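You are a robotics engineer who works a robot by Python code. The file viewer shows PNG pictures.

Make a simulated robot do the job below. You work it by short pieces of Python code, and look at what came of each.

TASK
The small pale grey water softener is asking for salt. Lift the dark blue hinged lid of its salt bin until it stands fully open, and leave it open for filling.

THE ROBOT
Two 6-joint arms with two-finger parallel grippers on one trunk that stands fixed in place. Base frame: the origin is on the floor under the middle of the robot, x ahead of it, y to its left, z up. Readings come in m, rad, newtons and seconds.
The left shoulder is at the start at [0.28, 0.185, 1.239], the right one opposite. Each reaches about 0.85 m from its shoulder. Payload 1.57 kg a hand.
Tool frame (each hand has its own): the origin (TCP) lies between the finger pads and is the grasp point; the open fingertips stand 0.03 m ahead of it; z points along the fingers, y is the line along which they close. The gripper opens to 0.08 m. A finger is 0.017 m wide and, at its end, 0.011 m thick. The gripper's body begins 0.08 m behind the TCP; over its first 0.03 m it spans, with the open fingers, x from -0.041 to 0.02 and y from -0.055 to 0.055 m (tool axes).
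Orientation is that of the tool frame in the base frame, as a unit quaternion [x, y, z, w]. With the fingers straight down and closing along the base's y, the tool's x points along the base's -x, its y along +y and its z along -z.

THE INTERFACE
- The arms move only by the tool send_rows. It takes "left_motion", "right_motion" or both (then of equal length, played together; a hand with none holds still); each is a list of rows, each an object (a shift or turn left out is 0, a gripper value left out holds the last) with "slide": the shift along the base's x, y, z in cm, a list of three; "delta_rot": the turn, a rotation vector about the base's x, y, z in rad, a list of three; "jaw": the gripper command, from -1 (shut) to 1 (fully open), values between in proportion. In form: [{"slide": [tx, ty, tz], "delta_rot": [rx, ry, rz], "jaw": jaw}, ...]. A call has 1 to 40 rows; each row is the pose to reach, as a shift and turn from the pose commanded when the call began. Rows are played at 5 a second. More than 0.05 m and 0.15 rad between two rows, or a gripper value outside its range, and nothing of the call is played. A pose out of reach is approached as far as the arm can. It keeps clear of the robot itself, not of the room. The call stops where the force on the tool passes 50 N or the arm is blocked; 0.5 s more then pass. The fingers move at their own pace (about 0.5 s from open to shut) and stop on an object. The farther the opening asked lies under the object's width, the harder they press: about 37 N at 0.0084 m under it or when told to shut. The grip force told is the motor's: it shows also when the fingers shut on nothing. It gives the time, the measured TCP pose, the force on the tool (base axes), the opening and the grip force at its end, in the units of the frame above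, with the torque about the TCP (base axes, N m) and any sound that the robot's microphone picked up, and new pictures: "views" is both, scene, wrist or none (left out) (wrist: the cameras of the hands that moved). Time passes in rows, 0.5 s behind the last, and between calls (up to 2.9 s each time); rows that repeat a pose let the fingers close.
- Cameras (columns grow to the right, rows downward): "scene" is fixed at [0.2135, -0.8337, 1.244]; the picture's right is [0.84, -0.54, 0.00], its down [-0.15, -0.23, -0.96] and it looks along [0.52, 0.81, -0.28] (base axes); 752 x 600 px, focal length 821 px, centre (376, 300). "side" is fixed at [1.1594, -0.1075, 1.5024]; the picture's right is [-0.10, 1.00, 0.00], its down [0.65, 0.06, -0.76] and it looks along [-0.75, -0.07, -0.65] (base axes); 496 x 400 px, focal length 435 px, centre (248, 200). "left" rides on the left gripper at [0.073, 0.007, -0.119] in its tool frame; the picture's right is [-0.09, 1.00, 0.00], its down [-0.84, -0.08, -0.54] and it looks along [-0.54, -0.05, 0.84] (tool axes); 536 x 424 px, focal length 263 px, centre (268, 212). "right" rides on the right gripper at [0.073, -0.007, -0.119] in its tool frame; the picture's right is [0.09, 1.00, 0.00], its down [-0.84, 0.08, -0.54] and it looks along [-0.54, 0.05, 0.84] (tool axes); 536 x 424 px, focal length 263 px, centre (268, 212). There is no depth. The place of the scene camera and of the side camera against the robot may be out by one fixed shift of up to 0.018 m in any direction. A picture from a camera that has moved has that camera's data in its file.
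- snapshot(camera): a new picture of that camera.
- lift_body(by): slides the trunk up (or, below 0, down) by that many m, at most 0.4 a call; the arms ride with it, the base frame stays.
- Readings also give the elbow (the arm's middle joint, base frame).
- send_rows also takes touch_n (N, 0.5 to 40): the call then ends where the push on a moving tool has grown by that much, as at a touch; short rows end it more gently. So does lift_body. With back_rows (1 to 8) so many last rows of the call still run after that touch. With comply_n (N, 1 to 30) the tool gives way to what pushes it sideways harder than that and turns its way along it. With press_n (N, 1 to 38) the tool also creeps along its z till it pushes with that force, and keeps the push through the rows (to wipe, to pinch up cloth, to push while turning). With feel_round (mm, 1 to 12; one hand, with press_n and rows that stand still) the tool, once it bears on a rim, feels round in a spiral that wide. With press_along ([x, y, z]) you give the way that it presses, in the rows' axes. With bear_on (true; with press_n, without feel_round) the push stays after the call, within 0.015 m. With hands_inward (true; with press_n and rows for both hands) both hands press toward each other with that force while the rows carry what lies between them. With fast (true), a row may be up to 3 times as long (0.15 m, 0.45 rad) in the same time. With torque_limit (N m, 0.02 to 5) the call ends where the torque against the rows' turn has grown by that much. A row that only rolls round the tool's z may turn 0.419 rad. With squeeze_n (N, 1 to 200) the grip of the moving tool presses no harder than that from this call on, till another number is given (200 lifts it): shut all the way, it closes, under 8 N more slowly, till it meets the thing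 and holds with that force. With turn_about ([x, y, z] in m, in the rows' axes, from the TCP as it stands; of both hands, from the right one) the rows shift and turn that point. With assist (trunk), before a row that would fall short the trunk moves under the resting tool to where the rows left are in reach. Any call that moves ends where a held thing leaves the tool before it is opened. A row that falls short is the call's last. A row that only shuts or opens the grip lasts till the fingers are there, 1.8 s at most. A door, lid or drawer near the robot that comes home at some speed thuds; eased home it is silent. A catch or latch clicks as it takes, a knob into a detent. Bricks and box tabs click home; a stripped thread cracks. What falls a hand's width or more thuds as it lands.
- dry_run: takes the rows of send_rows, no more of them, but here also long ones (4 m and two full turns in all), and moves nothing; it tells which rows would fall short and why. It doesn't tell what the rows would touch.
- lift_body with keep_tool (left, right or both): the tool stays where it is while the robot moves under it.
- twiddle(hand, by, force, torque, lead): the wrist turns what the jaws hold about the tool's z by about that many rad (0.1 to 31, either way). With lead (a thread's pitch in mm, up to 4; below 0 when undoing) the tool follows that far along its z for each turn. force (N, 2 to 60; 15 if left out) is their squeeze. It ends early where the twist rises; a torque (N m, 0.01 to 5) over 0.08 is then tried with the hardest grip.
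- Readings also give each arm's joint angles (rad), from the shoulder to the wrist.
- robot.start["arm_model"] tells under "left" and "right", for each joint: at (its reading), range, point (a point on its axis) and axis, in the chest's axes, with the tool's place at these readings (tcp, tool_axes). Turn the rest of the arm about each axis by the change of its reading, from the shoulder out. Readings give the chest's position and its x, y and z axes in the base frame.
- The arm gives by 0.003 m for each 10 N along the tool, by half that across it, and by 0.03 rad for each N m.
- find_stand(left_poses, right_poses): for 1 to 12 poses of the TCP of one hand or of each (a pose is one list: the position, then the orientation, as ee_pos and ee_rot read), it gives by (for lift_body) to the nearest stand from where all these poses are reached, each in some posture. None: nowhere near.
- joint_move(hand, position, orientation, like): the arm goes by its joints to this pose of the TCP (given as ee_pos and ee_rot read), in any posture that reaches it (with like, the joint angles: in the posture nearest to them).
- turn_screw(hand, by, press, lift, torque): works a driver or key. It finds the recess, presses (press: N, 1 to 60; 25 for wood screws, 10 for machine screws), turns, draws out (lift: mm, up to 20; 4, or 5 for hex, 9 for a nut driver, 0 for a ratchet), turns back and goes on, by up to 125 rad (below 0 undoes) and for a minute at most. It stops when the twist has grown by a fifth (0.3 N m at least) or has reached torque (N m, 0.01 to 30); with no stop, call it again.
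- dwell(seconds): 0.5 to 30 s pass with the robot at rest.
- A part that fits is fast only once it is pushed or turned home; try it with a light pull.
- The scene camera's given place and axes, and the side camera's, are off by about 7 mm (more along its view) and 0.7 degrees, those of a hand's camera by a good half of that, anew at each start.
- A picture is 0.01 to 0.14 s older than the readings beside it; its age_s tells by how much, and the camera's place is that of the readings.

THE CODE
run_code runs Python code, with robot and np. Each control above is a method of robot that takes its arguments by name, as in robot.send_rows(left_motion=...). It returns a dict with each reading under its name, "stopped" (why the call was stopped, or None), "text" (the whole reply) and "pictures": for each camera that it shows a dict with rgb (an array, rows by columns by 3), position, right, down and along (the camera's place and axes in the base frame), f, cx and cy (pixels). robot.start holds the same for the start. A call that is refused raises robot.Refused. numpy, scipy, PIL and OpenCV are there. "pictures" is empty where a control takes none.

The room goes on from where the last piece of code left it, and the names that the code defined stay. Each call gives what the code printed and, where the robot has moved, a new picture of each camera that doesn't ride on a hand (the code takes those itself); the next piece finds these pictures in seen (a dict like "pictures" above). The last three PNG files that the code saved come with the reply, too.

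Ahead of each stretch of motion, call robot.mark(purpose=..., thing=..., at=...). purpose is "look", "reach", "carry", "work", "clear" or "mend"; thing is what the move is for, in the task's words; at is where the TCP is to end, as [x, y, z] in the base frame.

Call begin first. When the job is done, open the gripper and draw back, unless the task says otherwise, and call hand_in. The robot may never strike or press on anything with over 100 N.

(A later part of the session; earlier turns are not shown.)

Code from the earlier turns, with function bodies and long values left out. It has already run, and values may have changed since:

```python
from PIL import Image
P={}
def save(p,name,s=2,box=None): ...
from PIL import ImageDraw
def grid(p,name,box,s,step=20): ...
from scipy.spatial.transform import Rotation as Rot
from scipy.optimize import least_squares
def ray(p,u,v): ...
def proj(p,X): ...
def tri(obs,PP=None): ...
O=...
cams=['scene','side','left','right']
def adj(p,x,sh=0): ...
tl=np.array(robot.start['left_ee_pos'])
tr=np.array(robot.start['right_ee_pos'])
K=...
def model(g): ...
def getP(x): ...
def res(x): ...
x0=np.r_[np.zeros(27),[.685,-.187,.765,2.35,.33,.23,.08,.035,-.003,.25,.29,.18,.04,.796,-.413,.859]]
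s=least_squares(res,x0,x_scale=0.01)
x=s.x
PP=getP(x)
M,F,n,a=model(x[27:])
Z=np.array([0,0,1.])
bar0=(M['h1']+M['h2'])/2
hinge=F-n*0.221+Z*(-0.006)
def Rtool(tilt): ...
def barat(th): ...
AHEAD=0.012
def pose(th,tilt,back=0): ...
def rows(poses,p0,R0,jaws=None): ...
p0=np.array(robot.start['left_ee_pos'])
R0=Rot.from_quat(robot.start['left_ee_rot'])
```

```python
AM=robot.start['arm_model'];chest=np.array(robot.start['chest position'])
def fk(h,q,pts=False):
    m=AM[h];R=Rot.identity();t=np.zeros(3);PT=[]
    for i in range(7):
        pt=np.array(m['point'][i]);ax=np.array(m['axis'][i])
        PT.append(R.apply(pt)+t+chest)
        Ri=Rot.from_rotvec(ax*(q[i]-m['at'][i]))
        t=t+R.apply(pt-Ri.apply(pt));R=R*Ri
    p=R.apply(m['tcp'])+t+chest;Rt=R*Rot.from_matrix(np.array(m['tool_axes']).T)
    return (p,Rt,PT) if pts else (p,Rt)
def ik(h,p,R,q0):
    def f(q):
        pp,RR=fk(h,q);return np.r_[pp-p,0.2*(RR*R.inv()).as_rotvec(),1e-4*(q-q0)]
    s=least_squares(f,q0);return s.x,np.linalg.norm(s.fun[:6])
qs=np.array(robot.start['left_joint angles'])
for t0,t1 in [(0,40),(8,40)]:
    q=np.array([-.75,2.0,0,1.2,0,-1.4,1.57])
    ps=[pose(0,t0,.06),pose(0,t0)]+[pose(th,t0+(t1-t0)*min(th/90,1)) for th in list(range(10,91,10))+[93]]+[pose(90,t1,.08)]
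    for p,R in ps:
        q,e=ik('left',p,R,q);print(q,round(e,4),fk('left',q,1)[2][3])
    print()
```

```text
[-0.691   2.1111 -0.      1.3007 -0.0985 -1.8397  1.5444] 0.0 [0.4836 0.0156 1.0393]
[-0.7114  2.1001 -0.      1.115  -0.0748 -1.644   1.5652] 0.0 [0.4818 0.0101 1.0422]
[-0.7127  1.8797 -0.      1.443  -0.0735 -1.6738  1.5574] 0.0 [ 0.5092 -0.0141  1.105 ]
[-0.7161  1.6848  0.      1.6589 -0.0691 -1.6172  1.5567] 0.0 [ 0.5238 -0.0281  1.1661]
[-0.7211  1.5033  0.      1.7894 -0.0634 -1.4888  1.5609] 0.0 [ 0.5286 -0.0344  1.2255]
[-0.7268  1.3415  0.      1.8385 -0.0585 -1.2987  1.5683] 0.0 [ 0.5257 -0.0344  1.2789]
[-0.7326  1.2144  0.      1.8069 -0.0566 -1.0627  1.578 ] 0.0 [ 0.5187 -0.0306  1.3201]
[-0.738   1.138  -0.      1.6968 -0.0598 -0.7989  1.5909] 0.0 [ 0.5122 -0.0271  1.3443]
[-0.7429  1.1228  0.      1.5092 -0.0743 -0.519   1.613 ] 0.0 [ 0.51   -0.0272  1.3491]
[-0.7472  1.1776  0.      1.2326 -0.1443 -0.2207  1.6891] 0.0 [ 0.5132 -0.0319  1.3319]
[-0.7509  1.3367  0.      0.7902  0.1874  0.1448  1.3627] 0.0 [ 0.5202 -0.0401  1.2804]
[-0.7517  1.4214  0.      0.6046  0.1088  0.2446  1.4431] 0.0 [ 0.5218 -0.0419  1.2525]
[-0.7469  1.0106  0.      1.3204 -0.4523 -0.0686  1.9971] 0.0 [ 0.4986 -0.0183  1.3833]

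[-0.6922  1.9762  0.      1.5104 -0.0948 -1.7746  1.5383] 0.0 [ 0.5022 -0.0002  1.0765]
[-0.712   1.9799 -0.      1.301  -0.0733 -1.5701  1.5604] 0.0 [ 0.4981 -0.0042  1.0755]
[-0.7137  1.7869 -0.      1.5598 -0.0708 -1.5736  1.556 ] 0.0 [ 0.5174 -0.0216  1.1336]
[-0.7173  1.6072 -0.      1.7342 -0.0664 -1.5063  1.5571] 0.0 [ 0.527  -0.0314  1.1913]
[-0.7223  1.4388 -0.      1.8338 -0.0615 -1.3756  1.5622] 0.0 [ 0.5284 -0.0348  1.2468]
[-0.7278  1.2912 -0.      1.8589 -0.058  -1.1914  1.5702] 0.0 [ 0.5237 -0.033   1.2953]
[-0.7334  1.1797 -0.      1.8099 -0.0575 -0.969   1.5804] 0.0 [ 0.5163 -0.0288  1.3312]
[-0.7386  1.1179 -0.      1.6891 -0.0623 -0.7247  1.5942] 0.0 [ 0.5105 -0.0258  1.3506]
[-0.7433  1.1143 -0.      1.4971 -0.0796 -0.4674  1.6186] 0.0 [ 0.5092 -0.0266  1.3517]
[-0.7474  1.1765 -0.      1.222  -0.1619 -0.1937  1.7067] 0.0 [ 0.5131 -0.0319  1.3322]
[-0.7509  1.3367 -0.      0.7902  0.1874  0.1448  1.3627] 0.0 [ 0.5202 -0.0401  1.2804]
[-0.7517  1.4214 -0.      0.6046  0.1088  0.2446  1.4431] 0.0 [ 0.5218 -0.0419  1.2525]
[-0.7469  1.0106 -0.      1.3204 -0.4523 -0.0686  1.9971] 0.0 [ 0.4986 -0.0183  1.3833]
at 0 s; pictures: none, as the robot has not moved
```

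```python
def Rtool(tilt,psi=0):
    t=np.radians(tilt); z=-n*np.cos(t)-Z*np.sin(t); xx=-a; y=np.cross(z,xx)
    return Rot.from_matrix(np.c_[xx,y,z])*Rot.from_rotvec([0,-np.radians(psi),0])
def pose(th,tilt,back=0,psi=0):
    R=Rtool(tilt,psi); return barat(th)-R.apply([0,0,AHEAD+back]),R
for h,t0,t1,psi,q in [('right',35,105,35,[-.1,2.0,0,1.7,0,-1.6,.8]),('right',40,100,30,[-.1,2.0,0,1.7,0,-1.6,.8]),('right',30,108,40,[-.1,2.0,0,1.7,0,-1.6,.8])]:
    q=np.array(q)
    ps=[pose(0,t0,.05,psi),pose(0,t0,0,psi)]+[pose(th,t0+(t1-t0)*min(th/90,1),0,psi) for th in list(range(10,91,10))+[93]]+[pose(90,t1,.08,psi)]
    print(h,t0,t1,psi,ps[0][1].apply([0,0,1]))
    Q=[]
    for p,R in ps:
        q,e=ik(h,p,R,q);Q.append(q);print(q,round(e,4),fk(h,q,1)[2][3],fk(h,q,1)[2][5])
    qs=np.array(robot.start[h+'_joint angles'])
    app=[fk(h,qs+(Q[0]-qs)*u) for u in np.linspace(0,1,11)[1:-1]]
    print([p for p,R in app])
    p0=np.array(robot.start[h+'_ee_pos']);R0=Rot.from_quat(robot.start[h+'_ee_rot'])
    print(robot.dry_run(**{h+'_motion':rows(app+ps,p0,R0)})['text'])
```

```text
right 35 105 35 [ 0.88   -0.0694 -0.4698]
[-0.3029  1.8328  0.      2.0698  0.344  -1.7974 -0.9222] 0.0 [ 0.5747 -0.0945  1.1194] [ 0.4074 -0.1468  0.8839]
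[-0.2087  1.8262  0.      1.9118  0.2538 -1.6576 -1.0284] 0.0 [ 0.5828 -0.1225  1.1214] [ 0.4514 -0.1503  0.8604]
[-0.1153  1.6295  0.      2.127   0.1157 -1.5911 -1.0025] 0.0 [ 0.6043 -0.149   1.1841] [ 0.4661 -0.165   0.9255]
[ 0.0024  1.4183  0.      2.2753 -0.0394 -1.4374 -0.9885] 0.0 [ 0.6107 -0.1873  1.2536] [ 0.4881 -0.187   0.9868]
[ 0.1232  1.1996  0.      2.3426 -0.2036 -1.1894 -0.9318] 0.0 [ 0.5971 -0.2257  1.3249] [ 0.5168 -0.2158  1.0427]
[ 0.2323  1.0064  0.      2.3176 -0.4159 -0.8883 -0.7683] 0.0 [ 0.5691 -0.2547  1.3845] [ 0.5517 -0.2507  1.0915]
[ 0.3232  0.8797  0.      2.2036 -0.7843 -0.6225 -0.3996] 0.0 [ 0.542  -0.274   1.4209] [ 0.5918 -0.2908  1.132 ]
[ 0.3958  0.8382  0.      2.0137 -1.4021 -0.5148  0.2516] 0.0 [ 0.5278 -0.2898  1.4321] [ 0.6361 -0.3351  1.163 ]
[ 0.4528  0.8783  0.      1.7567 -1.969  -0.6252  0.8773] 0.0 [ 0.5283 -0.307   1.4212] [ 0.6834 -0.3826  1.1837]
[ 0.4972  0.994   0.      1.4238 -2.2729 -0.861   1.2681] 0.0 [ 0.5396 -0.3271  1.3882] [ 0.7327 -0.4319  1.1935]
[ 0.5317  1.2062  0.      0.9483 -2.4218 -1.1755  1.5562] 0.0 [ 0.556  -0.3485  1.3228] [ 0.7826 -0.4818  1.192 ]
[ 0.5374  1.2662  0.      0.8176 -2.441  -1.2322  1.6016] 0.0 [ 0.5589 -0.3524  1.3034] [ 0.7921 -0.4913  1.1915]
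[ 0.6144  1.1212  0.      0.8986 -2.473  -1.3249  1.5886] 0.0 [ 0.5349 -0.366   1.3496] [ 0.7621 -0.5262  1.2553]
[array([ 0.5507, -0.3921,  1.1905]), array([ 0.6169, -0.3879,  1.1314]), array([ 0.6713, -0.37  ,  1.0698]), array([ 0.7103, -0.3421,  1.0081]), array([ 0.732 , -0.3085,  0.9487]), array([ 0.7359, -0.2728,  0.8946]), array([ 0.7231, -0.2384,  0.8485]), array([ 0.6955, -0.2077,  0.8126]), array([ 0.6554, -0.1821,  0.7888])]
every row is in reach
right 40 100 30 [ 0.8226 -0.116  -0.5567]
[-0.3542  1.7318  0.      2.1311  0.4059 -1.6357 -0.8541] 0.0 [ 0.5794 -0.0759  1.1511] [ 0.4239 -0.1335  0.9088]
[-0.2506  1.7484  0.      1.9606  0.3224 -1.5141 -0.967 ] 0.0 [ 0.5878 -0.1078  1.1458] [ 0.465  -0.1393  0.8809]
[-0.1625  1.5579  0.      2.1533  0.1941 -1.4459 -0.949 ] 0.0 [ 0.6052 -0.1332  1.2075] [ 0.4796 -0.1538  0.943 ]
[-0.0511  1.3545  0.      2.2843  0.051  -1.2992 -0.9454] 0.0 [ 0.6086 -0.1697  1.2746] [ 0.501  -0.1752  1.0016]
[ 0.0662  1.1475  0.      2.3401 -0.1037 -1.0663 -0.9101] 0.0 [ 0.594  -0.2073  1.3414] [ 0.5287 -0.203   1.0552]
[ 0.1755  0.9673  0.      2.3113 -0.3076 -0.7811 -0.78  ] 0.0 [ 0.5667 -0.2372  1.396 ] [ 0.5621 -0.2365  1.1025]
[ 0.2694  0.8495  0.      2.201  -0.6808 -0.519  -0.4367] 0.0 [ 0.5409 -0.2584  1.4291] [ 0.6006 -0.2749  1.1421]
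[ 0.3465  0.81    0.      2.0205 -1.3902 -0.4061  0.2757] 0.0 [ 0.5273 -0.2756  1.4396] [ 0.6431 -0.3175  1.1731]
[ 0.4083  0.846   0.      1.7777 -2.0418 -0.5245  0.9555] 0.0 [ 0.5278 -0.2935  1.43  ] [ 0.6887 -0.3631  1.1945]
[ 0.4573  0.9518  0.      1.4661 -2.3541 -0.7625  1.3211] 0.0 [ 0.5391 -0.3137  1.4005] [ 0.7362 -0.4107  1.2058]
[ 0.4959  1.1405  0.      1.0377 -2.5015 -1.0635  1.5602] 0.0 [ 0.5562 -0.3356  1.3436] [ 0.7846 -0.4592  1.2066]
[ 0.5024  1.1928  0.      0.9244 -2.5215 -1.116   1.5957] 0.0 [ 0.5596 -0.3398  1.3271] [ 0.7941 -0.4687  1.2061]
[ 0.5686  1.0288  0.      1.0225 -2.5497 -1.203   1.5849] 0.0 [ 0.5331 -0.3479  1.3779] [ 0.7648 -0.4959  1.2748]
[array([ 0.5481, -0.3865,  1.1919]), array([ 0.6115, -0.3776,  1.1347]), array([ 0.6628, -0.3562,  1.0751]), array([ 0.6992, -0.3264,  1.0153]), array([ 0.7191, -0.2922,  0.9575]), array([ 0.7226, -0.2576,  0.9044]), array([ 0.7109, -0.2256,  0.8585]), array([ 0.6863, -0.1982,  0.8221]), array([ 0.6515, -0.1762,  0.7968])]
every row is in reach
right 30 108 40 [ 0.9236 -0.0151 -0.383 ]
[-0.2076  1.9247  0.      1.9941  0.2215 -1.9375 -1.0478] 0.0 [ 0.5701 -0.1255  1.0916] [ 0.3949 -0.1624  0.8589]
[-0.1444  1.899   0.      1.8508  0.1516 -1.779  -1.1218] 0.0 [ 0.577  -0.1434  1.0992] [ 0.4411 -0.1632  0.8398]
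[-0.0538  1.6993  0.      2.0864  0.0162 -1.7157 -1.0845] 0.0 [ 0.6014 -0.1692  1.1615] [ 0.455  -0.1771  0.9071]
[ 0.0626  1.4846  0.      2.2518 -0.1387 -1.5607 -1.0556] 0.0 [ 0.6103 -0.2071  1.2317] [ 0.4767 -0.1988  0.9704]
[ 0.1808  1.259   0.      2.333  -0.2996 -1.3086 -0.9765] 0.0 [ 0.5988 -0.2447  1.3058] [ 0.5055 -0.2277  1.028 ]
[ 0.2855  1.0551  0.      2.3174 -0.5034 -1.0032 -0.7883] 0.0 [ 0.5716 -0.2719  1.3699] [ 0.5407 -0.2629  1.0781]
[ 0.3711  0.9178  0.      2.2071 -0.8402 -0.7356 -0.4175] 0.0 [ 0.5438 -0.2889  1.4102] [ 0.5814 -0.3037  1.1194]
[ 0.4384  0.8695  0.      2.0162 -1.3682 -0.6187  0.1752] 0.0 [ 0.5285 -0.3027  1.4236] [ 0.6265 -0.3488  1.1507]
[ 0.4904  0.9072  0.      1.7546 -1.8769 -0.7045  0.7723] 0.0 [ 0.5281 -0.3187  1.4132] [ 0.6747 -0.397   1.1711]
[ 0.5305  1.0245  0.      1.4134 -2.1812 -0.9227  1.1943] 0.0 [ 0.5386 -0.3378  1.3791] [ 0.7247 -0.4471  1.18  ]
[ 0.5614  1.2449  0.      0.9187 -2.3367 -1.2299  1.5289] 0.0 [ 0.5536 -0.3582  1.3103] [ 0.7751 -0.4976  1.1771]
[ 0.5664  1.308   0.      0.7805 -2.3557 -1.2856  1.5822] 0.0 [ 0.556  -0.3617  1.2899] [ 0.7846 -0.5071  1.1767]
[ 0.6531  1.1746  0.      0.8562 -2.3928 -1.3801  1.5666] 0.0 [ 0.5321 -0.379   1.3328] [ 0.7521 -0.5473  1.2354]
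[array([ 0.5517, -0.3997,  1.1897]), array([ 0.62  , -0.4025,  1.1294]), array([ 0.6773, -0.3899,  1.0664]), array([ 0.7195, -0.3652,  1.0033]), array([ 0.7442, -0.3321,  0.9427]), array([ 0.75  , -0.2946,  0.8876]), array([ 0.7371, -0.2562,  0.8408]), array([ 0.7068, -0.2203,  0.8048]), array([ 0.6611, -0.1895,  0.7816])]
every row is in reach
at 0 s; pictures: scene, side
```

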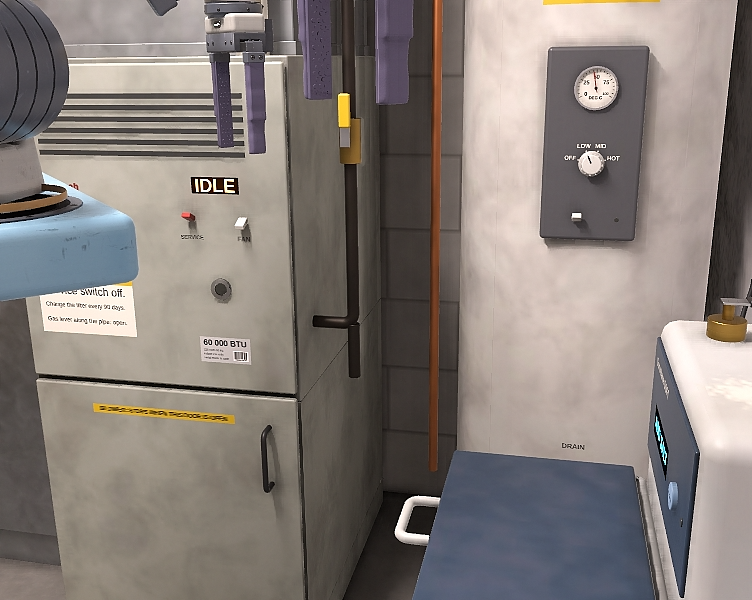

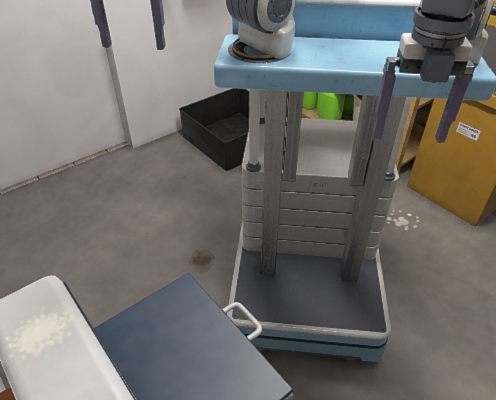

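```python
T0,T1,PSI=34,106,36
AHEAD=0.011
h='right'
p0=np.array(robot.start[h+'_ee_pos']);R0=Rot.from_quat(robot.start[h+'_ee_rot'])
pre,Rg=pose(0,T0,.055,PSI);zt=Rg.apply([0,0,1])
B=[p0,np.array([0.66,-0.33,1.09]),pre-0.035*zt+Z*0.06,pre]
def bez(B,u): return (1-u)**3*B[0]+3*u*(1-u)**2*B[1]+3*u*u*(1-u)*B[2]+u**3*B[3]
uu=np.linspace(0,1,400);C=np.array([bez(B,u) for u in uu]);S=np.r_[0,np.cumsum(np.linalg.norm(np.diff(C,axis=0),axis=1))]
N=20;app=[];rv=(Rg*R0.inv()).as_rotvec()
for i in range(1,N+1):
    t=i/N;s_=t*t*(3-2*t)
    app.append((bez(B,np.interp(s_*S[-1],S,uu)),Rot.from_rotvec(rv*s_**1.4)*R0))
q=np.array(robot.start[h+'_joint angles']);pp,RR=p0,R0
for p,R in app:
    q,e=ik(h,p,R,q);print(p,q,round(np.linalg.norm(p-pp),3),round((R*RR.inv()).magnitude(),3),fk(h,q,1)[2][5]);pp,RR=p,R
arc=[pose(th,T0+(T1-T0)*th/90,0,PSI) for th in range(0,96,8)]
print(robot.dry_run(right_motion=rows(app+arc,p0,R0))['text'])
```

```text
[ 0.4807 -0.3772  1.2428] [ 0.7614 -0.1052  0.      2.15    0.0001  1.0957 -0.7626] 0.004 0.002 [ 0.4805 -0.3771  1.4678]
[ 0.4889 -0.3748  1.2353] [ 0.7354 -0.0877  0.      2.1594  0.0009  1.0622 -0.7427] 0.011 0.009 [ 0.4875 -0.3738  1.4603]
[ 0.5014 -0.3705  1.2231] [ 0.696  -0.0624  0.      2.1785  0.002   1.0027 -0.7171] 0.018 0.02 [ 0.4973 -0.3676  1.4481]
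[ 0.5168 -0.3641  1.2062] [ 0.6461 -0.031   0.      2.2097  0.0022  0.9144 -0.6899] 0.024 0.034 [ 0.5078 -0.3579  1.4309]
[ 0.5335 -0.3553  1.1846] [ 0.5882  0.0064  0.      2.2549 -0.0006  0.7944 -0.6627] 0.029 0.05 [ 0.5175 -0.3445  1.4088]
[ 0.5499 -0.3437  1.1587] [ 0.5237  0.0517  0.      2.3148 -0.0107  0.6401 -0.6336] 0.033 0.065 [ 0.5244 -0.3274  1.3817]
[ 0.5648 -0.3295  1.1291] [ 0.4539  0.1096 -0.      2.3877 -0.0405  0.4494 -0.5906] 0.036 0.081 [ 0.5273 -0.3069  1.3498]
[ 0.577  -0.3131  1.0964] [ 0.379   0.1884 -0.      2.469  -0.1605  0.2218 -0.4618] 0.039 0.095 [ 0.5252 -0.284   1.3135]
[ 0.5862 -0.2949  1.0618] [ 0.2996  0.2994 -0.      2.5505  0.8647 -0.0788 -1.4802] 0.04 0.108 [ 0.5181 -0.2598  1.2733]
[ 0.5923 -0.2756  1.0261] [ 0.2141  0.4539 -0.      2.6199  0.2599 -0.3696 -0.8648] 0.041 0.118 [ 0.5063 -0.2356  1.2301]
[ 0.5957 -0.256   0.9902] [ 0.1239  0.6546 -0.      2.6627  0.2093 -0.6984 -0.7948] 0.041 0.125 [ 0.4911 -0.2127  1.1847]
[ 0.5969 -0.2367  0.955 ] [ 0.0299  0.8851 -0.      2.6662  0.2147 -1.018  -0.7668] 0.04 0.129 [ 0.4737 -0.1923  1.1379]
[ 0.5966 -0.2185  0.921 ] [-0.0649  1.1148 -0.      2.6262  0.2452 -1.2891 -0.7502] 0.039 0.129 [ 0.4556 -0.1751  1.091 ]
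[ 0.5955 -0.202   0.889 ] [-0.1553  1.3181 -0.      2.5499  0.2895 -1.4912 -0.7421] 0.036 0.126 [ 0.4386 -0.1617  1.0451]
[ 0.5943 -0.1877  0.8594] [-0.2339  1.4859 -0.      2.4506  0.3355 -1.6283 -0.7468] 0.033 0.118 [ 0.4237 -0.1523  1.0018]
[ 0.5939 -0.1764  0.8331] [-0.2922  1.6196 -0.      2.3423  0.3705 -1.7168 -0.7689] 0.029 0.106 [ 0.4122 -0.1468  0.9626]
[ 0.5947 -0.1684  0.8108] [-0.3229  1.7224 -0.      2.2377  0.3841 -1.7737 -0.8091] 0.024 0.09 [ 0.4047 -0.1449  0.929 ]
[ 0.597  -0.1641  0.7935] [-0.3245  1.7957 -0.      2.149   0.3732 -1.81   -0.8616] 0.018 0.069 [ 0.4012 -0.1459  0.903 ]
[ 0.5998 -0.1629  0.7826] [-0.3079  1.8394 -0.      2.0887  0.3486 -1.8309 -0.9102] 0.011 0.044 [ 0.4007 -0.1482  0.8864]
[ 0.6012 -0.1628  0.7788] [-0.2975  1.8538  0.      2.0672  0.3352 -1.8379 -0.931 ] 0.004 0.016 [ 0.401  -0.1495  0.8807]
right hand would fall short: row 9, 10, 11, 12, 13, 14, 15, 16, 17, 18, 19, 20, 21, 22, 23, 24, 25, 26, 27, 28, 29, 30, 31, 32 (row 9: the arm can't take that pose from this posture; short by 0.015 m and 0.035 rad; another posture of the arm reaches the last pose; with assist the robot looks for a place from which the rows are in reach)
at 0 s; pictures: scene, side
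```

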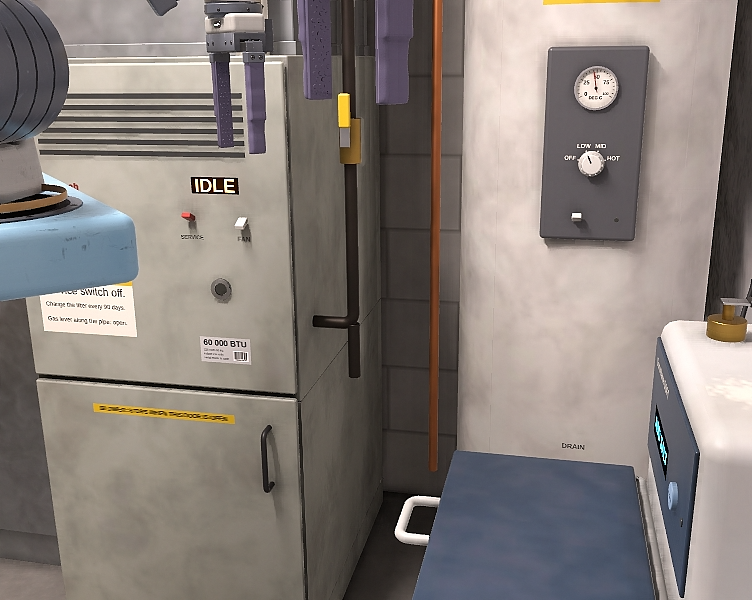

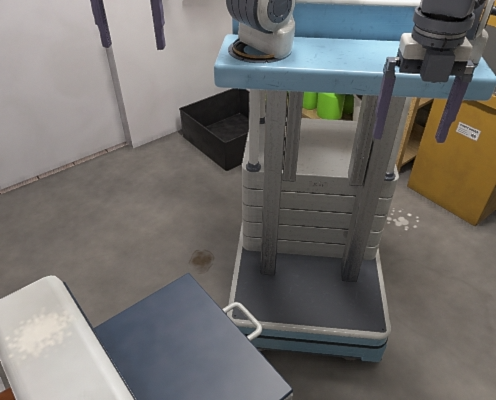

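```python
qs=np.array(robot.start[h+'_joint angles']);qs,_=ik(h,p0,R0,qs)
qg,_=ik(h,pre,Rg,np.array([-.3,1.85,0,2.07,.33,-1.84,-.93]))
def qpath(u):
    q=qs+(qg-qs)*u
    q[0]=qs[0]+(qg[0]-qs[0])*(1-(1-u)**1.5)
    q[3]+=0.38*4*u*(1-u)
    q[4]=qs[4]+(qg[4]-qs[4])*u**2
    return q
Cs=[fk(h,qpath(u)) for u in uu]
S=np.r_[0,np.cumsum([np.hypot(np.linalg.norm(b[0]-c[0]),0.25*(b[1]*c[1].inv()).magnitude()) for b,c in zip(Cs[1:],Cs[:-1])])]
N=22;app=[];pp,RR=p0,R0
def loc(X): d=X-F;return np.array([d@n,d@a,d[2]])
for i in range(1,N+1):
    t=i/N;s_=t*t*(3-2*t);q=qpath(np.interp(s_*S[-1],S,uu));p,R=fk(h,q);app.append((p,R))
    print(p,loc(p+R.apply([0,0,.03])),q[3:6],round(np.linalg.norm(p-pp),3),round((R*RR.inv()).magnitude(),3));pp,RR=p,R
print(robot.dry_run(right_motion=rows(app+arc,p0,R0))['text'])
```

```text
[ 0.4795 -0.3773  1.2417] [ 0.015  -0.2765  0.4586] [ 2.1531 -0.0001  1.0946] 0.004 0.007
[ 0.4844 -0.3751  1.2312] [ 0.0132 -0.2715  0.4481] [ 2.169  -0.      1.0614] 0.012 0.02
[ 0.492  -0.3711  1.2145] [ 0.011  -0.2633  0.4315] [2.1938 0.0003 1.008 ] 0.019 0.032
[ 0.5013 -0.3645  1.1924] [ 0.0093 -0.252   0.4093] [2.2259 0.001  0.9354] 0.025 0.043
[ 0.5115 -0.3549  1.1655] [ 0.009  -0.2381  0.3825] [2.2635 0.0026 0.8444] 0.03 0.052
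[ 0.5217 -0.342   1.1348] [ 0.0111 -0.2217  0.3518] [2.3048 0.0052 0.7351] 0.035 0.06
[ 0.5311 -0.3256  1.101 ] [ 0.0161 -0.2036  0.318 ] [2.3478 0.0095 0.6074] 0.039 0.067
[ 0.5389 -0.3062  1.065 ] [ 0.0242 -0.1843  0.282 ] [2.3901 0.016  0.4607] 0.042 0.073
[ 0.5449 -0.2844  1.0275] [ 0.0349 -0.1645  0.2445] [2.429  0.0254 0.2938] 0.044 0.08
[ 0.5493 -0.2615  0.9894] [ 0.0471 -0.1449  0.2063] [2.4612 0.0386 0.1057] 0.045 0.087
[ 0.5531 -0.239   0.9512] [ 0.059  -0.1257  0.1683] [ 2.4824  0.0565 -0.1032] 0.044 0.096
[ 0.5575 -0.2185  0.9142] [ 0.0685 -0.1071  0.1315] [ 2.4881  0.0796 -0.3292] 0.043 0.109
[ 0.5638 -0.2013  0.8798] [ 0.0739 -0.089   0.0975] [ 2.4751  0.1078 -0.5635] 0.039 0.123
[ 0.5719 -0.1878  0.8495] [ 0.0751 -0.0718  0.0683] [ 2.4434  0.1397 -0.7948] 0.034 0.135
[ 0.5809 -0.1777  0.8247] [ 0.0732 -0.0561  0.0449] [ 2.3959  0.1738 -1.0142] 0.028 0.143
[ 0.5893 -0.1704  0.8059] [ 0.07   -0.0425  0.0281] [ 2.3375  0.2085 -1.2156] 0.022 0.144
[ 0.596  -0.1655  0.7928] [ 0.0666 -0.0321  0.0175] [ 2.2736  0.2419 -1.3948] 0.015 0.139
[ 0.6001 -0.1626  0.7849] [ 0.0641 -0.0251  0.0121] [ 2.21    0.2725 -1.548 ] 0.009 0.126
[ 0.6019 -0.1615  0.7808] [ 0.0624 -0.0216  0.0104] [ 2.1527  0.2984 -1.6715] 0.005 0.107
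[ 0.602  -0.1617  0.7792] [ 0.0615 -0.0205  0.0108] [ 2.1072  0.3183 -1.7624] 0.002 0.081
[ 0.6015 -0.1624  0.7789] [ 0.0608 -0.0208  0.0118] [ 2.0776  0.3309 -1.8186] 0.001 0.051
[ 0.6012 -0.1628  0.7788] [ 0.0605 -0.0212  0.0122] [ 2.0672  0.3352 -1.8379] 0.001 0.018
every row is in reach
at 0 s; pictures: scene, side
```

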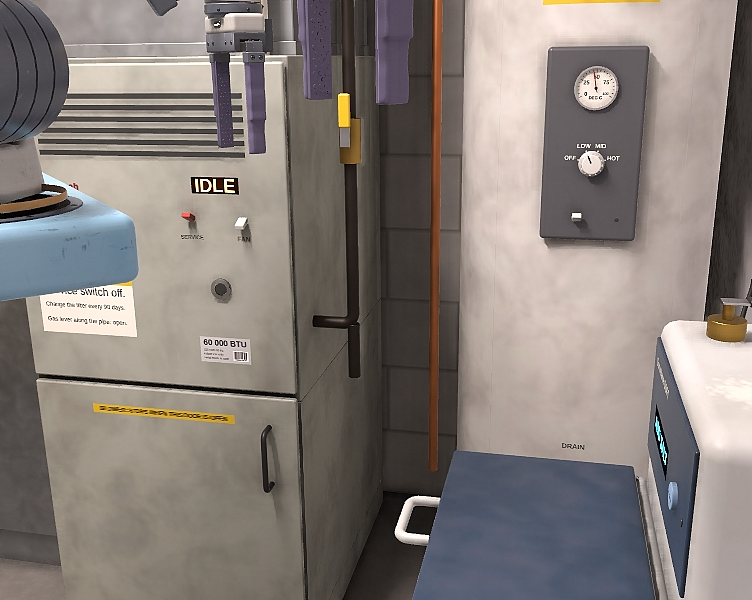

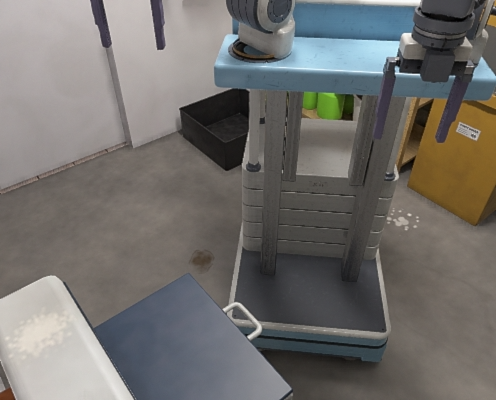

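```python
def qpath(u):
    q=qs+(qg-qs)*u
    q[0]=qs[0]+(qg[0]-qs[0])*(1-(1-u)**1.8)
    q[3]+=0.39*4*u*(1-u)*(1+0.5*(u-.5))
    q[4]=qs[4]+(qg[4]-qs[4])*u**2
    q[5]=qs[5]+(qg[5]-qs[5])*(u+0.45*u**3*(1-u))
    return q
Cs=[fk(h,qpath(u)) for u in uu]
S=np.r_[0,np.cumsum([np.hypot(np.linalg.norm(b[0]-c[0]),0.28*(b[1]*c[1].inv()).magnitude()) for b,c in zip(Cs[1:],Cs[:-1])])]
HP=np.vstack([np.linspace(M[i],M[j],20) for i,j in[('r1','h1'),('h1','h2'),('h2','r2')]])
def clear(p,R,w):
    pts=np.array([[x,s*(w/2+t),z] for x in(-.0085,0,.0085) for s in(-1,1) for t in(0,.011) for z in np.linspace(-.08,.03,23)]+[[.09,0,-.11],[-.041,.055,-.08],[-.041,-.055,-.08],[.02,.055,-.08],[.02,-.055,-.08]])
    W=p+R.apply(pts)
    dh=np.min(np.linalg.norm(W[:,None]-HP[None],axis=2))-.005
    L=np.array([loc(X) for X in W]);dl=np.min(np.linalg.norm(np.c_[np.maximum(L[:,0],0),np.maximum(abs(L[:,1])-.166,0),np.maximum(L[:,2],0)],axis=1))
    return round(dh,4),round(dl,4)
N=22;app=[];jaws=[];pp,RR=p0,R0
for i in range(1,N+1):
    t=i/N;s_=t*t*(3-2*t);q=qpath(np.interp(s_*S[-1],S,uu));p,R=fk(h,q);app.append((p,R))
    j=1-1.2*min(1,i/12);jaws.append(j)
    print(p,loc(p+R.apply([0,0,.03])),q[3:6],round(np.linalg.norm(p-pp),3),round((R*RR.inv()).magnitude(),3),clear(p,R,(j+1)*.04));pp,RR=p,R
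print(clear(*pose(0,T0,0,PSI),.032),clear(*pose(0,T0,0,PSI),.009))
print(robot.dry_run(right_motion=rows(app+arc,p0,R0))['text'])
```

```text
[ 0.48   -0.3774  1.242 ] [ 0.0145 -0.2762  0.459 ] [ 2.1518 -0.0001  1.0946] 0.004 0.008 (np.float64(0.4979), np.float64(0.4663))
[ 0.4865 -0.3753  1.2326] [ 0.0114 -0.2701  0.4495] [ 2.1639 -0.      1.0616] 0.012 0.023 (np.float64(0.4876), np.float64(0.4561))
[ 0.4965 -0.3713  1.2175] [ 0.0072 -0.2602  0.4344] [2.1831 0.0003 1.0088] 0.019 0.037 (np.float64(0.4708), np.float64(0.4399))
[ 0.5089 -0.3647  1.1972] [ 0.0032 -0.2468  0.4142] [2.2084 0.001  0.9375] 0.025 0.048 (np.float64(0.448), np.float64(0.4182))
[ 0.5226 -0.3548  1.1723] [ 0.0006 -0.2301  0.3892] [2.239  0.0025 0.8486] 0.03 0.058 (np.float64(0.4197), np.float64(0.3919))
[ 0.5363 -0.3412  1.1434] [ 0.0005 -0.2107  0.3603] [2.2739 0.005  0.7426] 0.035 0.066 (np.float64(0.3868), np.float64(0.3617))
[ 0.5488 -0.3237  1.1111] [ 0.0039 -0.1895  0.328 ] [2.3121 0.0089 0.6192] 0.039 0.073 (np.float64(0.3501), np.float64(0.329))
[ 0.5589 -0.3029  1.0762] [ 0.0112 -0.1673  0.2932] [2.3522 0.0147 0.4773] 0.042 0.078 (np.float64(0.3107), np.float64(0.2934))
[ 0.5661 -0.2793  1.0396] [ 0.0224 -0.1454  0.2566] [2.3928 0.0231 0.3149] 0.044 0.083 (np.float64(0.27), np.float64(0.2567))
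[ 0.5701 -0.2544  1.002 ] [ 0.0364 -0.1244  0.2191] [2.4317 0.0346 0.129 ] 0.045 0.089 (np.float64(0.2295), np.float64(0.2201))
[ 0.5716 -0.2296  0.9646] [ 0.0517 -0.1051  0.1817] [ 2.466   0.0504 -0.0834] 0.045 0.097 (np.float64(0.1904), np.float64(0.185))
[ 0.5722 -0.2071  0.9285] [ 0.0655 -0.0875  0.1459] [ 2.4907  0.0714 -0.323 ] 0.043 0.109 (np.float64(0.154), np.float64(0.1539))
[ 0.5742 -0.1885  0.8958] [ 0.0749 -0.0713  0.1139] [ 2.4994  0.098  -0.582 ] 0.038 0.126 (np.float64(0.1222), np.float64(0.1281))
[ 0.5789 -0.175   0.8684] [ 0.0786 -0.0562  0.0877] [ 2.4871  0.1291 -0.8417] 0.031 0.139 (np.float64(0.0966), np.float64(0.1082))
[ 0.5856 -0.1659  0.8467] [ 0.0777 -0.0426  0.0677] [ 2.4534  0.1629 -1.082 ] 0.024 0.144 (np.float64(0.0763), np.float64(0.0932))
[ 0.5925 -0.1602  0.8298] [ 0.0746 -0.0314  0.0529] [ 2.4016  0.1974 -1.2922] 0.019 0.141 (np.float64(0.0622), np.float64(0.0819))
[ 0.598  -0.1571  0.8161] [ 0.071  -0.0233  0.0416] [ 2.3363  0.2314 -1.4682] 0.015 0.13 (np.float64(0.05), np.float64(0.0733))
[ 0.6012 -0.1564  0.8044] [ 0.0677 -0.0189  0.0324] [ 2.2634  0.2635 -1.6088] 0.012 0.114 (np.float64(0.0401), np.float64(0.0665))
[ 0.6024 -0.1576  0.7944] [ 0.0649 -0.0177  0.0246] [ 2.1904  0.2921 -1.7137] 0.01 0.094 (np.float64(0.0327), np.float64(0.0609))
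[ 0.6022 -0.1598  0.7863] [ 0.0627 -0.0188  0.0182] [ 2.1269  0.315  -1.7845] 0.008 0.069 (np.float64(0.0276), np.float64(0.0564))
[ 0.6015 -0.1619  0.7808] [ 0.0611 -0.0204  0.0138] [ 2.0831  0.3299 -1.8248] 0.006 0.043 (np.float64(0.0248), np.float64(0.0533))
[ 0.6012 -0.1628  0.7788] [ 0.0605 -0.0212  0.0122] [ 2.0672  0.3352 -1.8379] 0.002 0.015 (np.float64(0.024), np.float64(0.0521))
(np.float64(0.011), np.float64(0.0082)) (np.float64(-0.0005), np.float64(0.0108))
every row is in reach
at 0 s; pictures: scene, side
```

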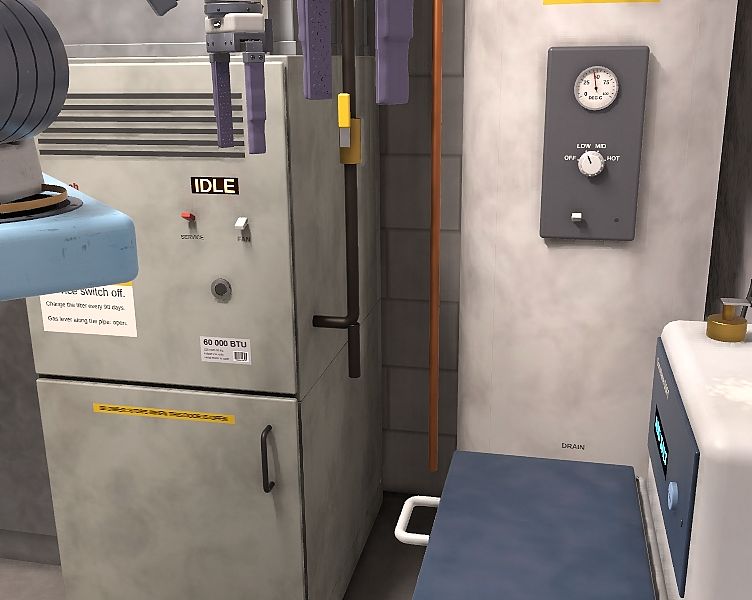

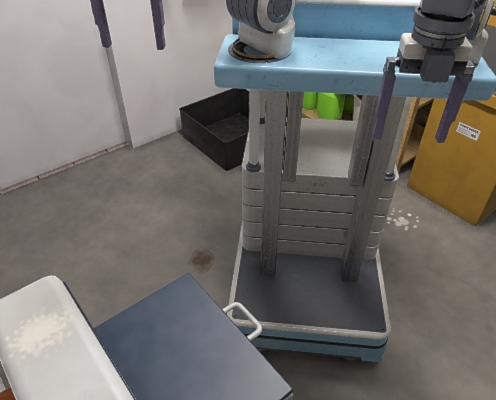

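```python
robot.mark(purpose="reach",thing="handle of the dark blue salt bin lid",at=[float(v) for v in pose(0,T0,0,PSI)[0]])
r1=robot.send_rows(right_motion=rows(app,p0,R0,jaws),views="both")
print(r1['text']);pc,Rc=app[-1]
def corr(c,p):
    i=cams.index(c)
    if i<2: return adj(p,x[6*i:6*i+6],x[24:27])
    B0=np.c_[P[c]['right'],P[c]['down'],P[c]['along']];B1=np.c_[p['right'],p['down'],p['along']];T=B1@B0.T
    return adj(p,np.r_[T@x[6*i:6*i+3],T@x[6*i+3:6*i+6]])
def overlay(c,p,name,s=2,box=None,th=0,extra=[]):
    q=corr(c,p);im=Image.fromarray(p['rgb']);box=box or (0,0,im.width,im.height);im=im.crop(box)
    im=im.resize((im.width*s,im.height*s),Image.BICUBIC);d=ImageDraw.Draw(im)
    Rl=Rot.from_rotvec(a*np.radians(th))
    for i,j in[('r1','h1'),('h1','h2'),('h2','r2'),('A','B'),('B','C'),('C','D'),('D','A')]:
        pts=[hinge+Rl.apply(X-hinge) for X in np.linspace(M[i],M[j],12)]
        pts=[tuple((proj(q,X)-box[:2])*s) for X in pts if (X-q['position'])@q['along']>0.02]
        if len(pts)>1:d.line(pts,fill=(255,0,0))
    for X in extra:
        u,v=(proj(q,X)-box[:2])*s;d.ellipse([u-3,v-3,u+3,v+3],outline=(0,255,0))
    im.save(name)
def tips(r):
    p=np.array(r['right_ee_pos']);R=Rot.from_quat(r['right_ee_rot']);w=r['right_gripper_width']
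    return [p+R.apply([xx,s*w/2,.03]) for s in(-1,1) for xx in(-.0085,.0085)]
pl=robot.snapshot(camera='left')['pictures']['left']
overlay('right',r1['pictures']['right'],'a.png',2,extra=tips(r1))
overlay('side',r1['pictures']['side'],'b.png',5,(150,220,330,400),extra=tips(r1))
overlay('left',pl,'c.png',2,extra=tips(r1))
```

```text
time_s: 4.8
left_ee_pos: [0.5887, 0.0646, 1.1698]
left_ee_rot: [0.0, 1.0, 0.0, 0.0]
left_wrist_force: [0.3, 0.1, 0.0]
left_torque: [0.02, 0.01, 0.01]
left_gripper_width: 0.0799
left_gripper_force: 0.1
left_joint angles: [-0.372, 0.159, 0.0, 2.119, 0.0, 0.866, 0.372]
left_elbow: [0.3587, 0.1534, 1.5578]
right_ee_pos: [0.601, -0.1633, 0.7789]
right_ee_rot: [-0.455, 0.72, -0.309, 0.422]
right_wrist_force: [1.3, 0.4, 0.5]
right_torque: [-0.01, 0.0, -0.05]
right_gripper_width: 0.0317
right_gripper_force: 0.1
right_joint angles: [-0.288, 1.854, 0.0, 2.066, 0.33, -1.84, -0.937]
right_elbow: [0.5716, -0.0977, 1.1135]
right joints allow a turn about the tool's z of: [3.84, -1.92]
trunk travel left (down, up): [-0.834, 0.156]
chest position: [0.2806, -0.0015, 1.2386]
chest axes: [[1.0, 0.0, -0.0001], [0.0, 1.0, 0.0], [0.0001, 0.0, 1.0]]
Traceback (most recent call last):
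  File "code13", line 26, in <module>
    overlay('side',r1['pictures']['side'],'b.png',5,(150,220,330,400),extra=tips(r1))
                   ~~~~~~~~~~~~~~^^^^^^^^
KeyError: 'side'
at 5 s; pictures: scene, side, a.png
```

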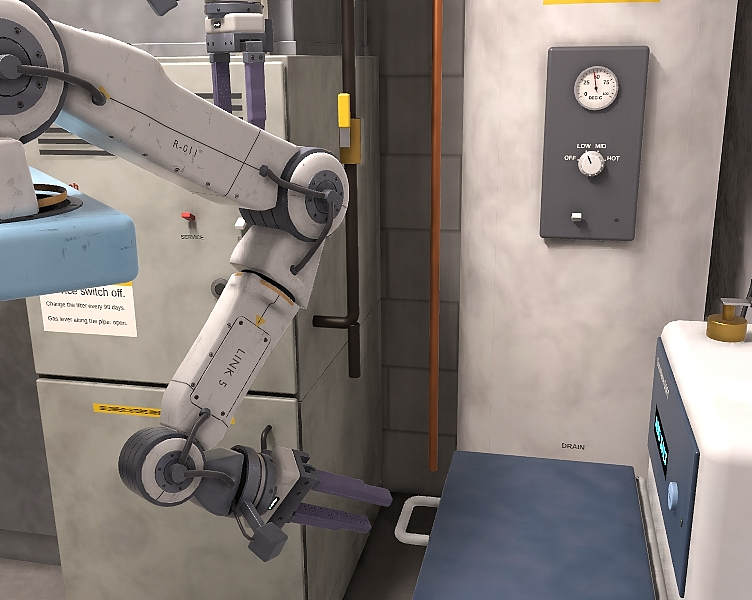

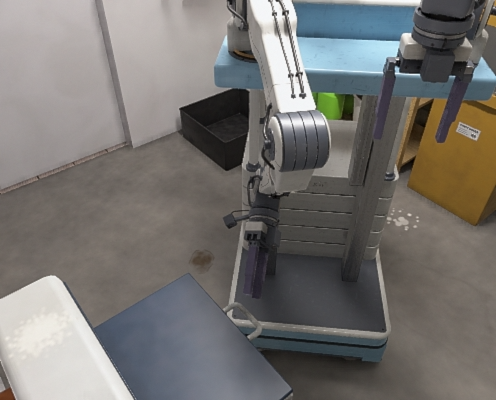

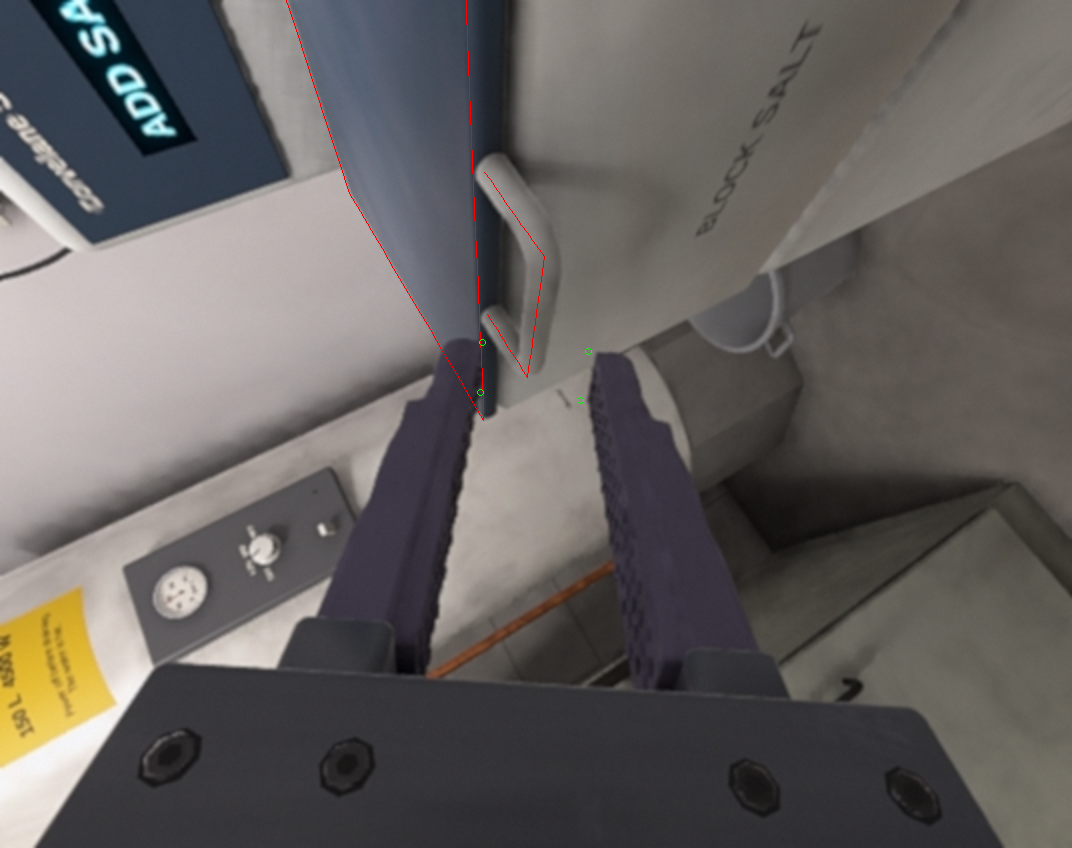

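```python
bar0=bar0+Z*(-0.0007)
pg,Rg=pose(0,T0,0,PSI)
ps=[(pc+(pg-pc)*u,Rg) for u in (.12,.38,.66,.88,1,1)]
r2=robot.send_rows(right_motion=rows(ps,pc,Rc,[-.2]*5+[-1]),squeeze_n=18,views="wrist")
def brief(r): print({k:r[k] for k in r if k.startswith('right') or k in('stopped','time_s','chest position')}); print([l for l in r['text'].split('\n') if not l.startswith(('left','right','chest','trunk','time'))])
brief(r2);pc,Rc=pg,Rg
overlay('right',r2['pictures']['right'],'a.png',2,extra=tips(r2))
```

```text
{'stopped': None, 'time_s': 7.6, 'right_ee_pos': [0.6499, -0.1671, 0.755], 'right_ee_rot': [-0.456, 0.719, -0.311, 0.423], 'right_wrist_force': [1.8, -1.8, 3.0], 'right_torque': [-0.05, 0.08, 0.15], 'right_gripper_width': 0.0108, 'right_gripper_force': 18.5, 'right_joint angles': [-0.19, 1.843, 0.0, 1.894, 0.232, -1.682, -1.056], 'right_elbow': [0.5829, -0.1287, 1.1159], "right joints allow a turn about the tool's z of": [4.014, -1.92], 'chest position': [0.2805, -0.0016, 1.2386]}
[]
at 8 s; pictures: scene, side, a.png
```

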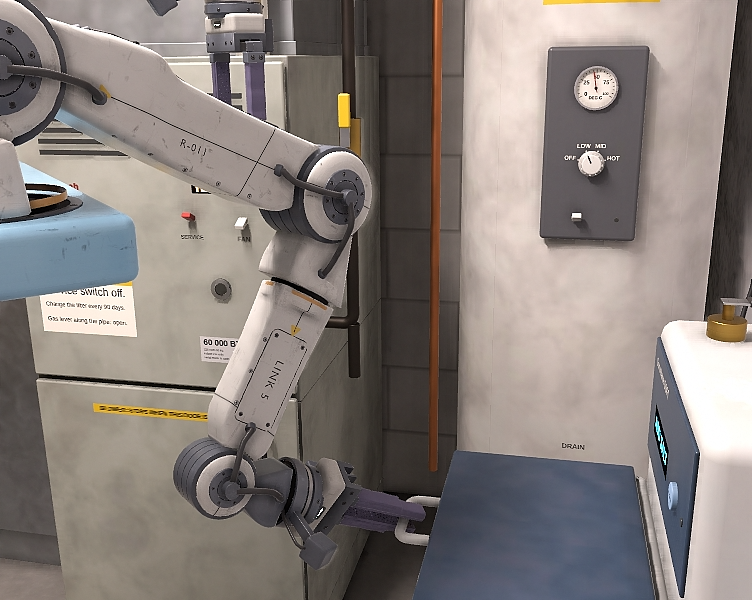

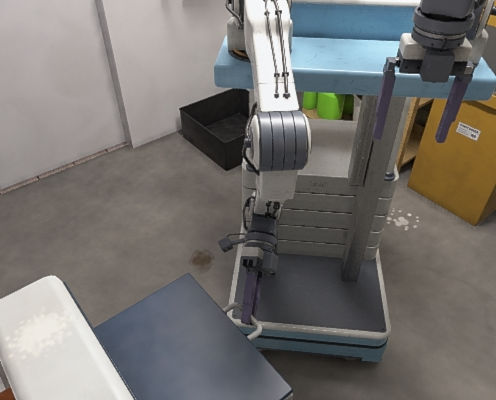

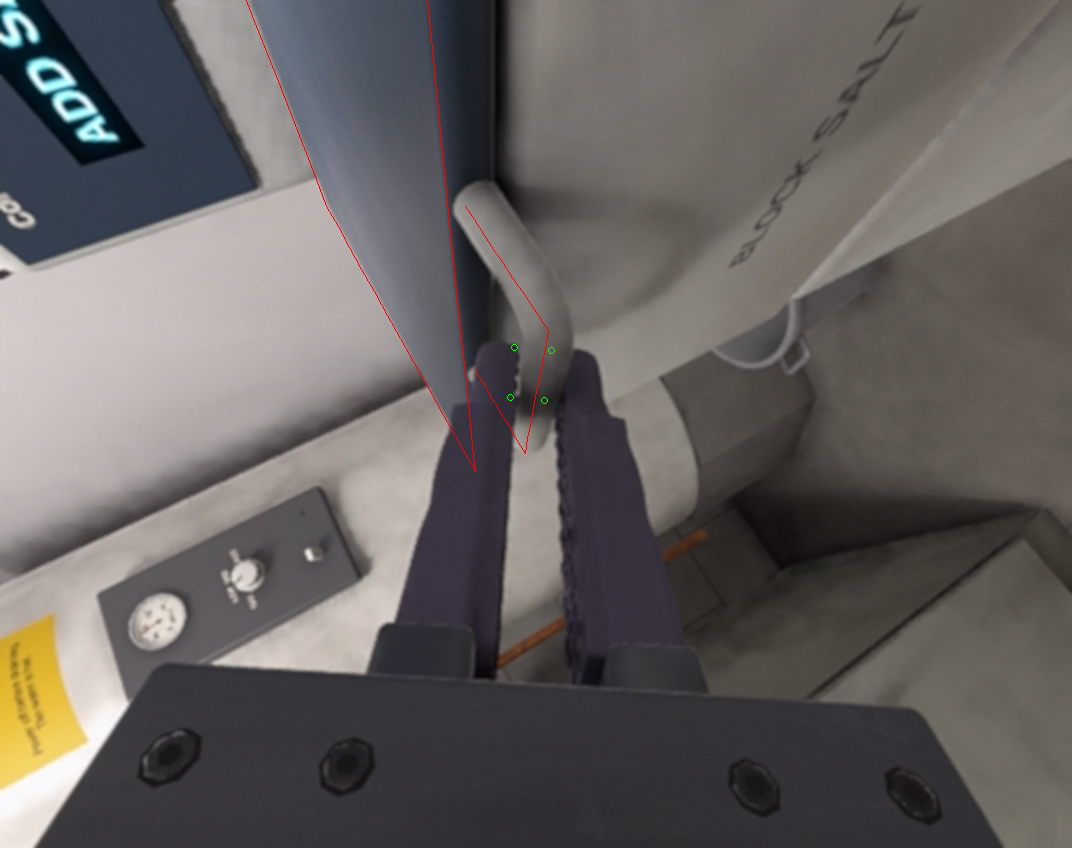

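```python
acc=np.mean([robot.snapshot(camera='scene')['pictures']['scene']['rgb'].astype(float) for i in range(3)],axis=0).astype(np.uint8)
grid({'rgb':acc},'a.png',(600,445,700,600),7,10)
X,e=tri(dict(scene=(637.5,478.5),right=(296.8,259.8)),PP);print(loc(X),e)
for d_,z_ in[(.221,-.012),(.225,-.012),(.221,-.006)]:
    print(d_,z_,[proj(PP['scene'],F-n*d_+Z*z_+a*t) for t in(.16,0,-.05)])
```

```text
[-0.2293  0.1617 -0.0117] {'scene': array([ 1.5, -0.8]), 'right': array([ 0.3, -0.6])}
0.221 -0.012 [array([632.0735, 477.9119]), array([643.2148, 550.8525]), array([647.5333, 579.1251])]
0.225 -0.012 [array([635.4502, 478.234 ]), array([647.188 , 551.3021]), array([651.7386, 579.6298])]
0.221 -0.006 [array([632.4584, 473.5423]), array([643.6884, 545.8676]), array([648.043, 573.913])]
at 8 s; pictures: a.png
```

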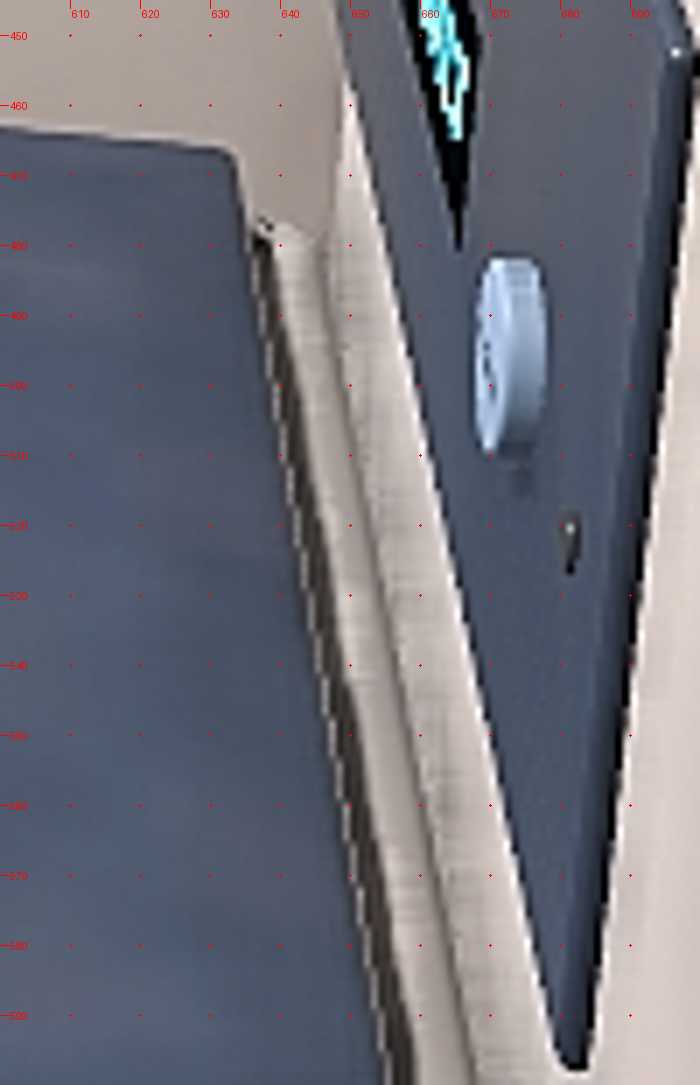

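```python
hinge=F-n*0.224+Z*(-0.011)
def arcp(th,back=0): return pose(th,T0+(T1-T0)*th/90,back,PSI)
ths=[1,3.5,7,11.5,16.5,22,27.5,33,38.5,43.5,48,52,55.5,58.3,60]
ps=[arcp(t) for t in ths]
robot.mark(purpose="work",thing="dark blue hinged lid of the salt bin",at=[float(v) for v in arcp(84)[0]])
r3=robot.send_rows(right_motion=rows(ps,pc,Rc),views="both");brief(r3);pc,Rc=ps[-1];print(pc)
overlay('right',r3['pictures']['right'],'a.png',2,th=60,extra=tips(r3))
overlay('scene',r3['pictures']['scene'],'b.png',2,(350,150,752,600),th=60,extra=tips(r3))
```

```text
{'stopped': None, 'time_s': 11.1, 'right_ee_pos': [0.7457, -0.2629, 0.987], 'right_ee_rot': [-0.385, 0.866, 0.059, 0.314], 'right_wrist_force': [-9.1, 8.0, 16.0], 'right_torque': [0.11, 0.0, 0.06], 'right_gripper_width': 0.0108, 'right_gripper_force': 18.1, 'right_joint angles': [0.415, 0.84, 0.0, 2.004, -1.44, -0.548, 0.271], 'right_elbow': [0.5239, -0.294, 1.4329], "right joints allow a turn about the tool's z of": [2.618, -3.316], 'chest position': [0.2794, 0.0004, 1.2395]}
[]
[ 0.7503 -0.2664  0.9795]
at 11 s; pictures: scene, side, a.png, b.png
```

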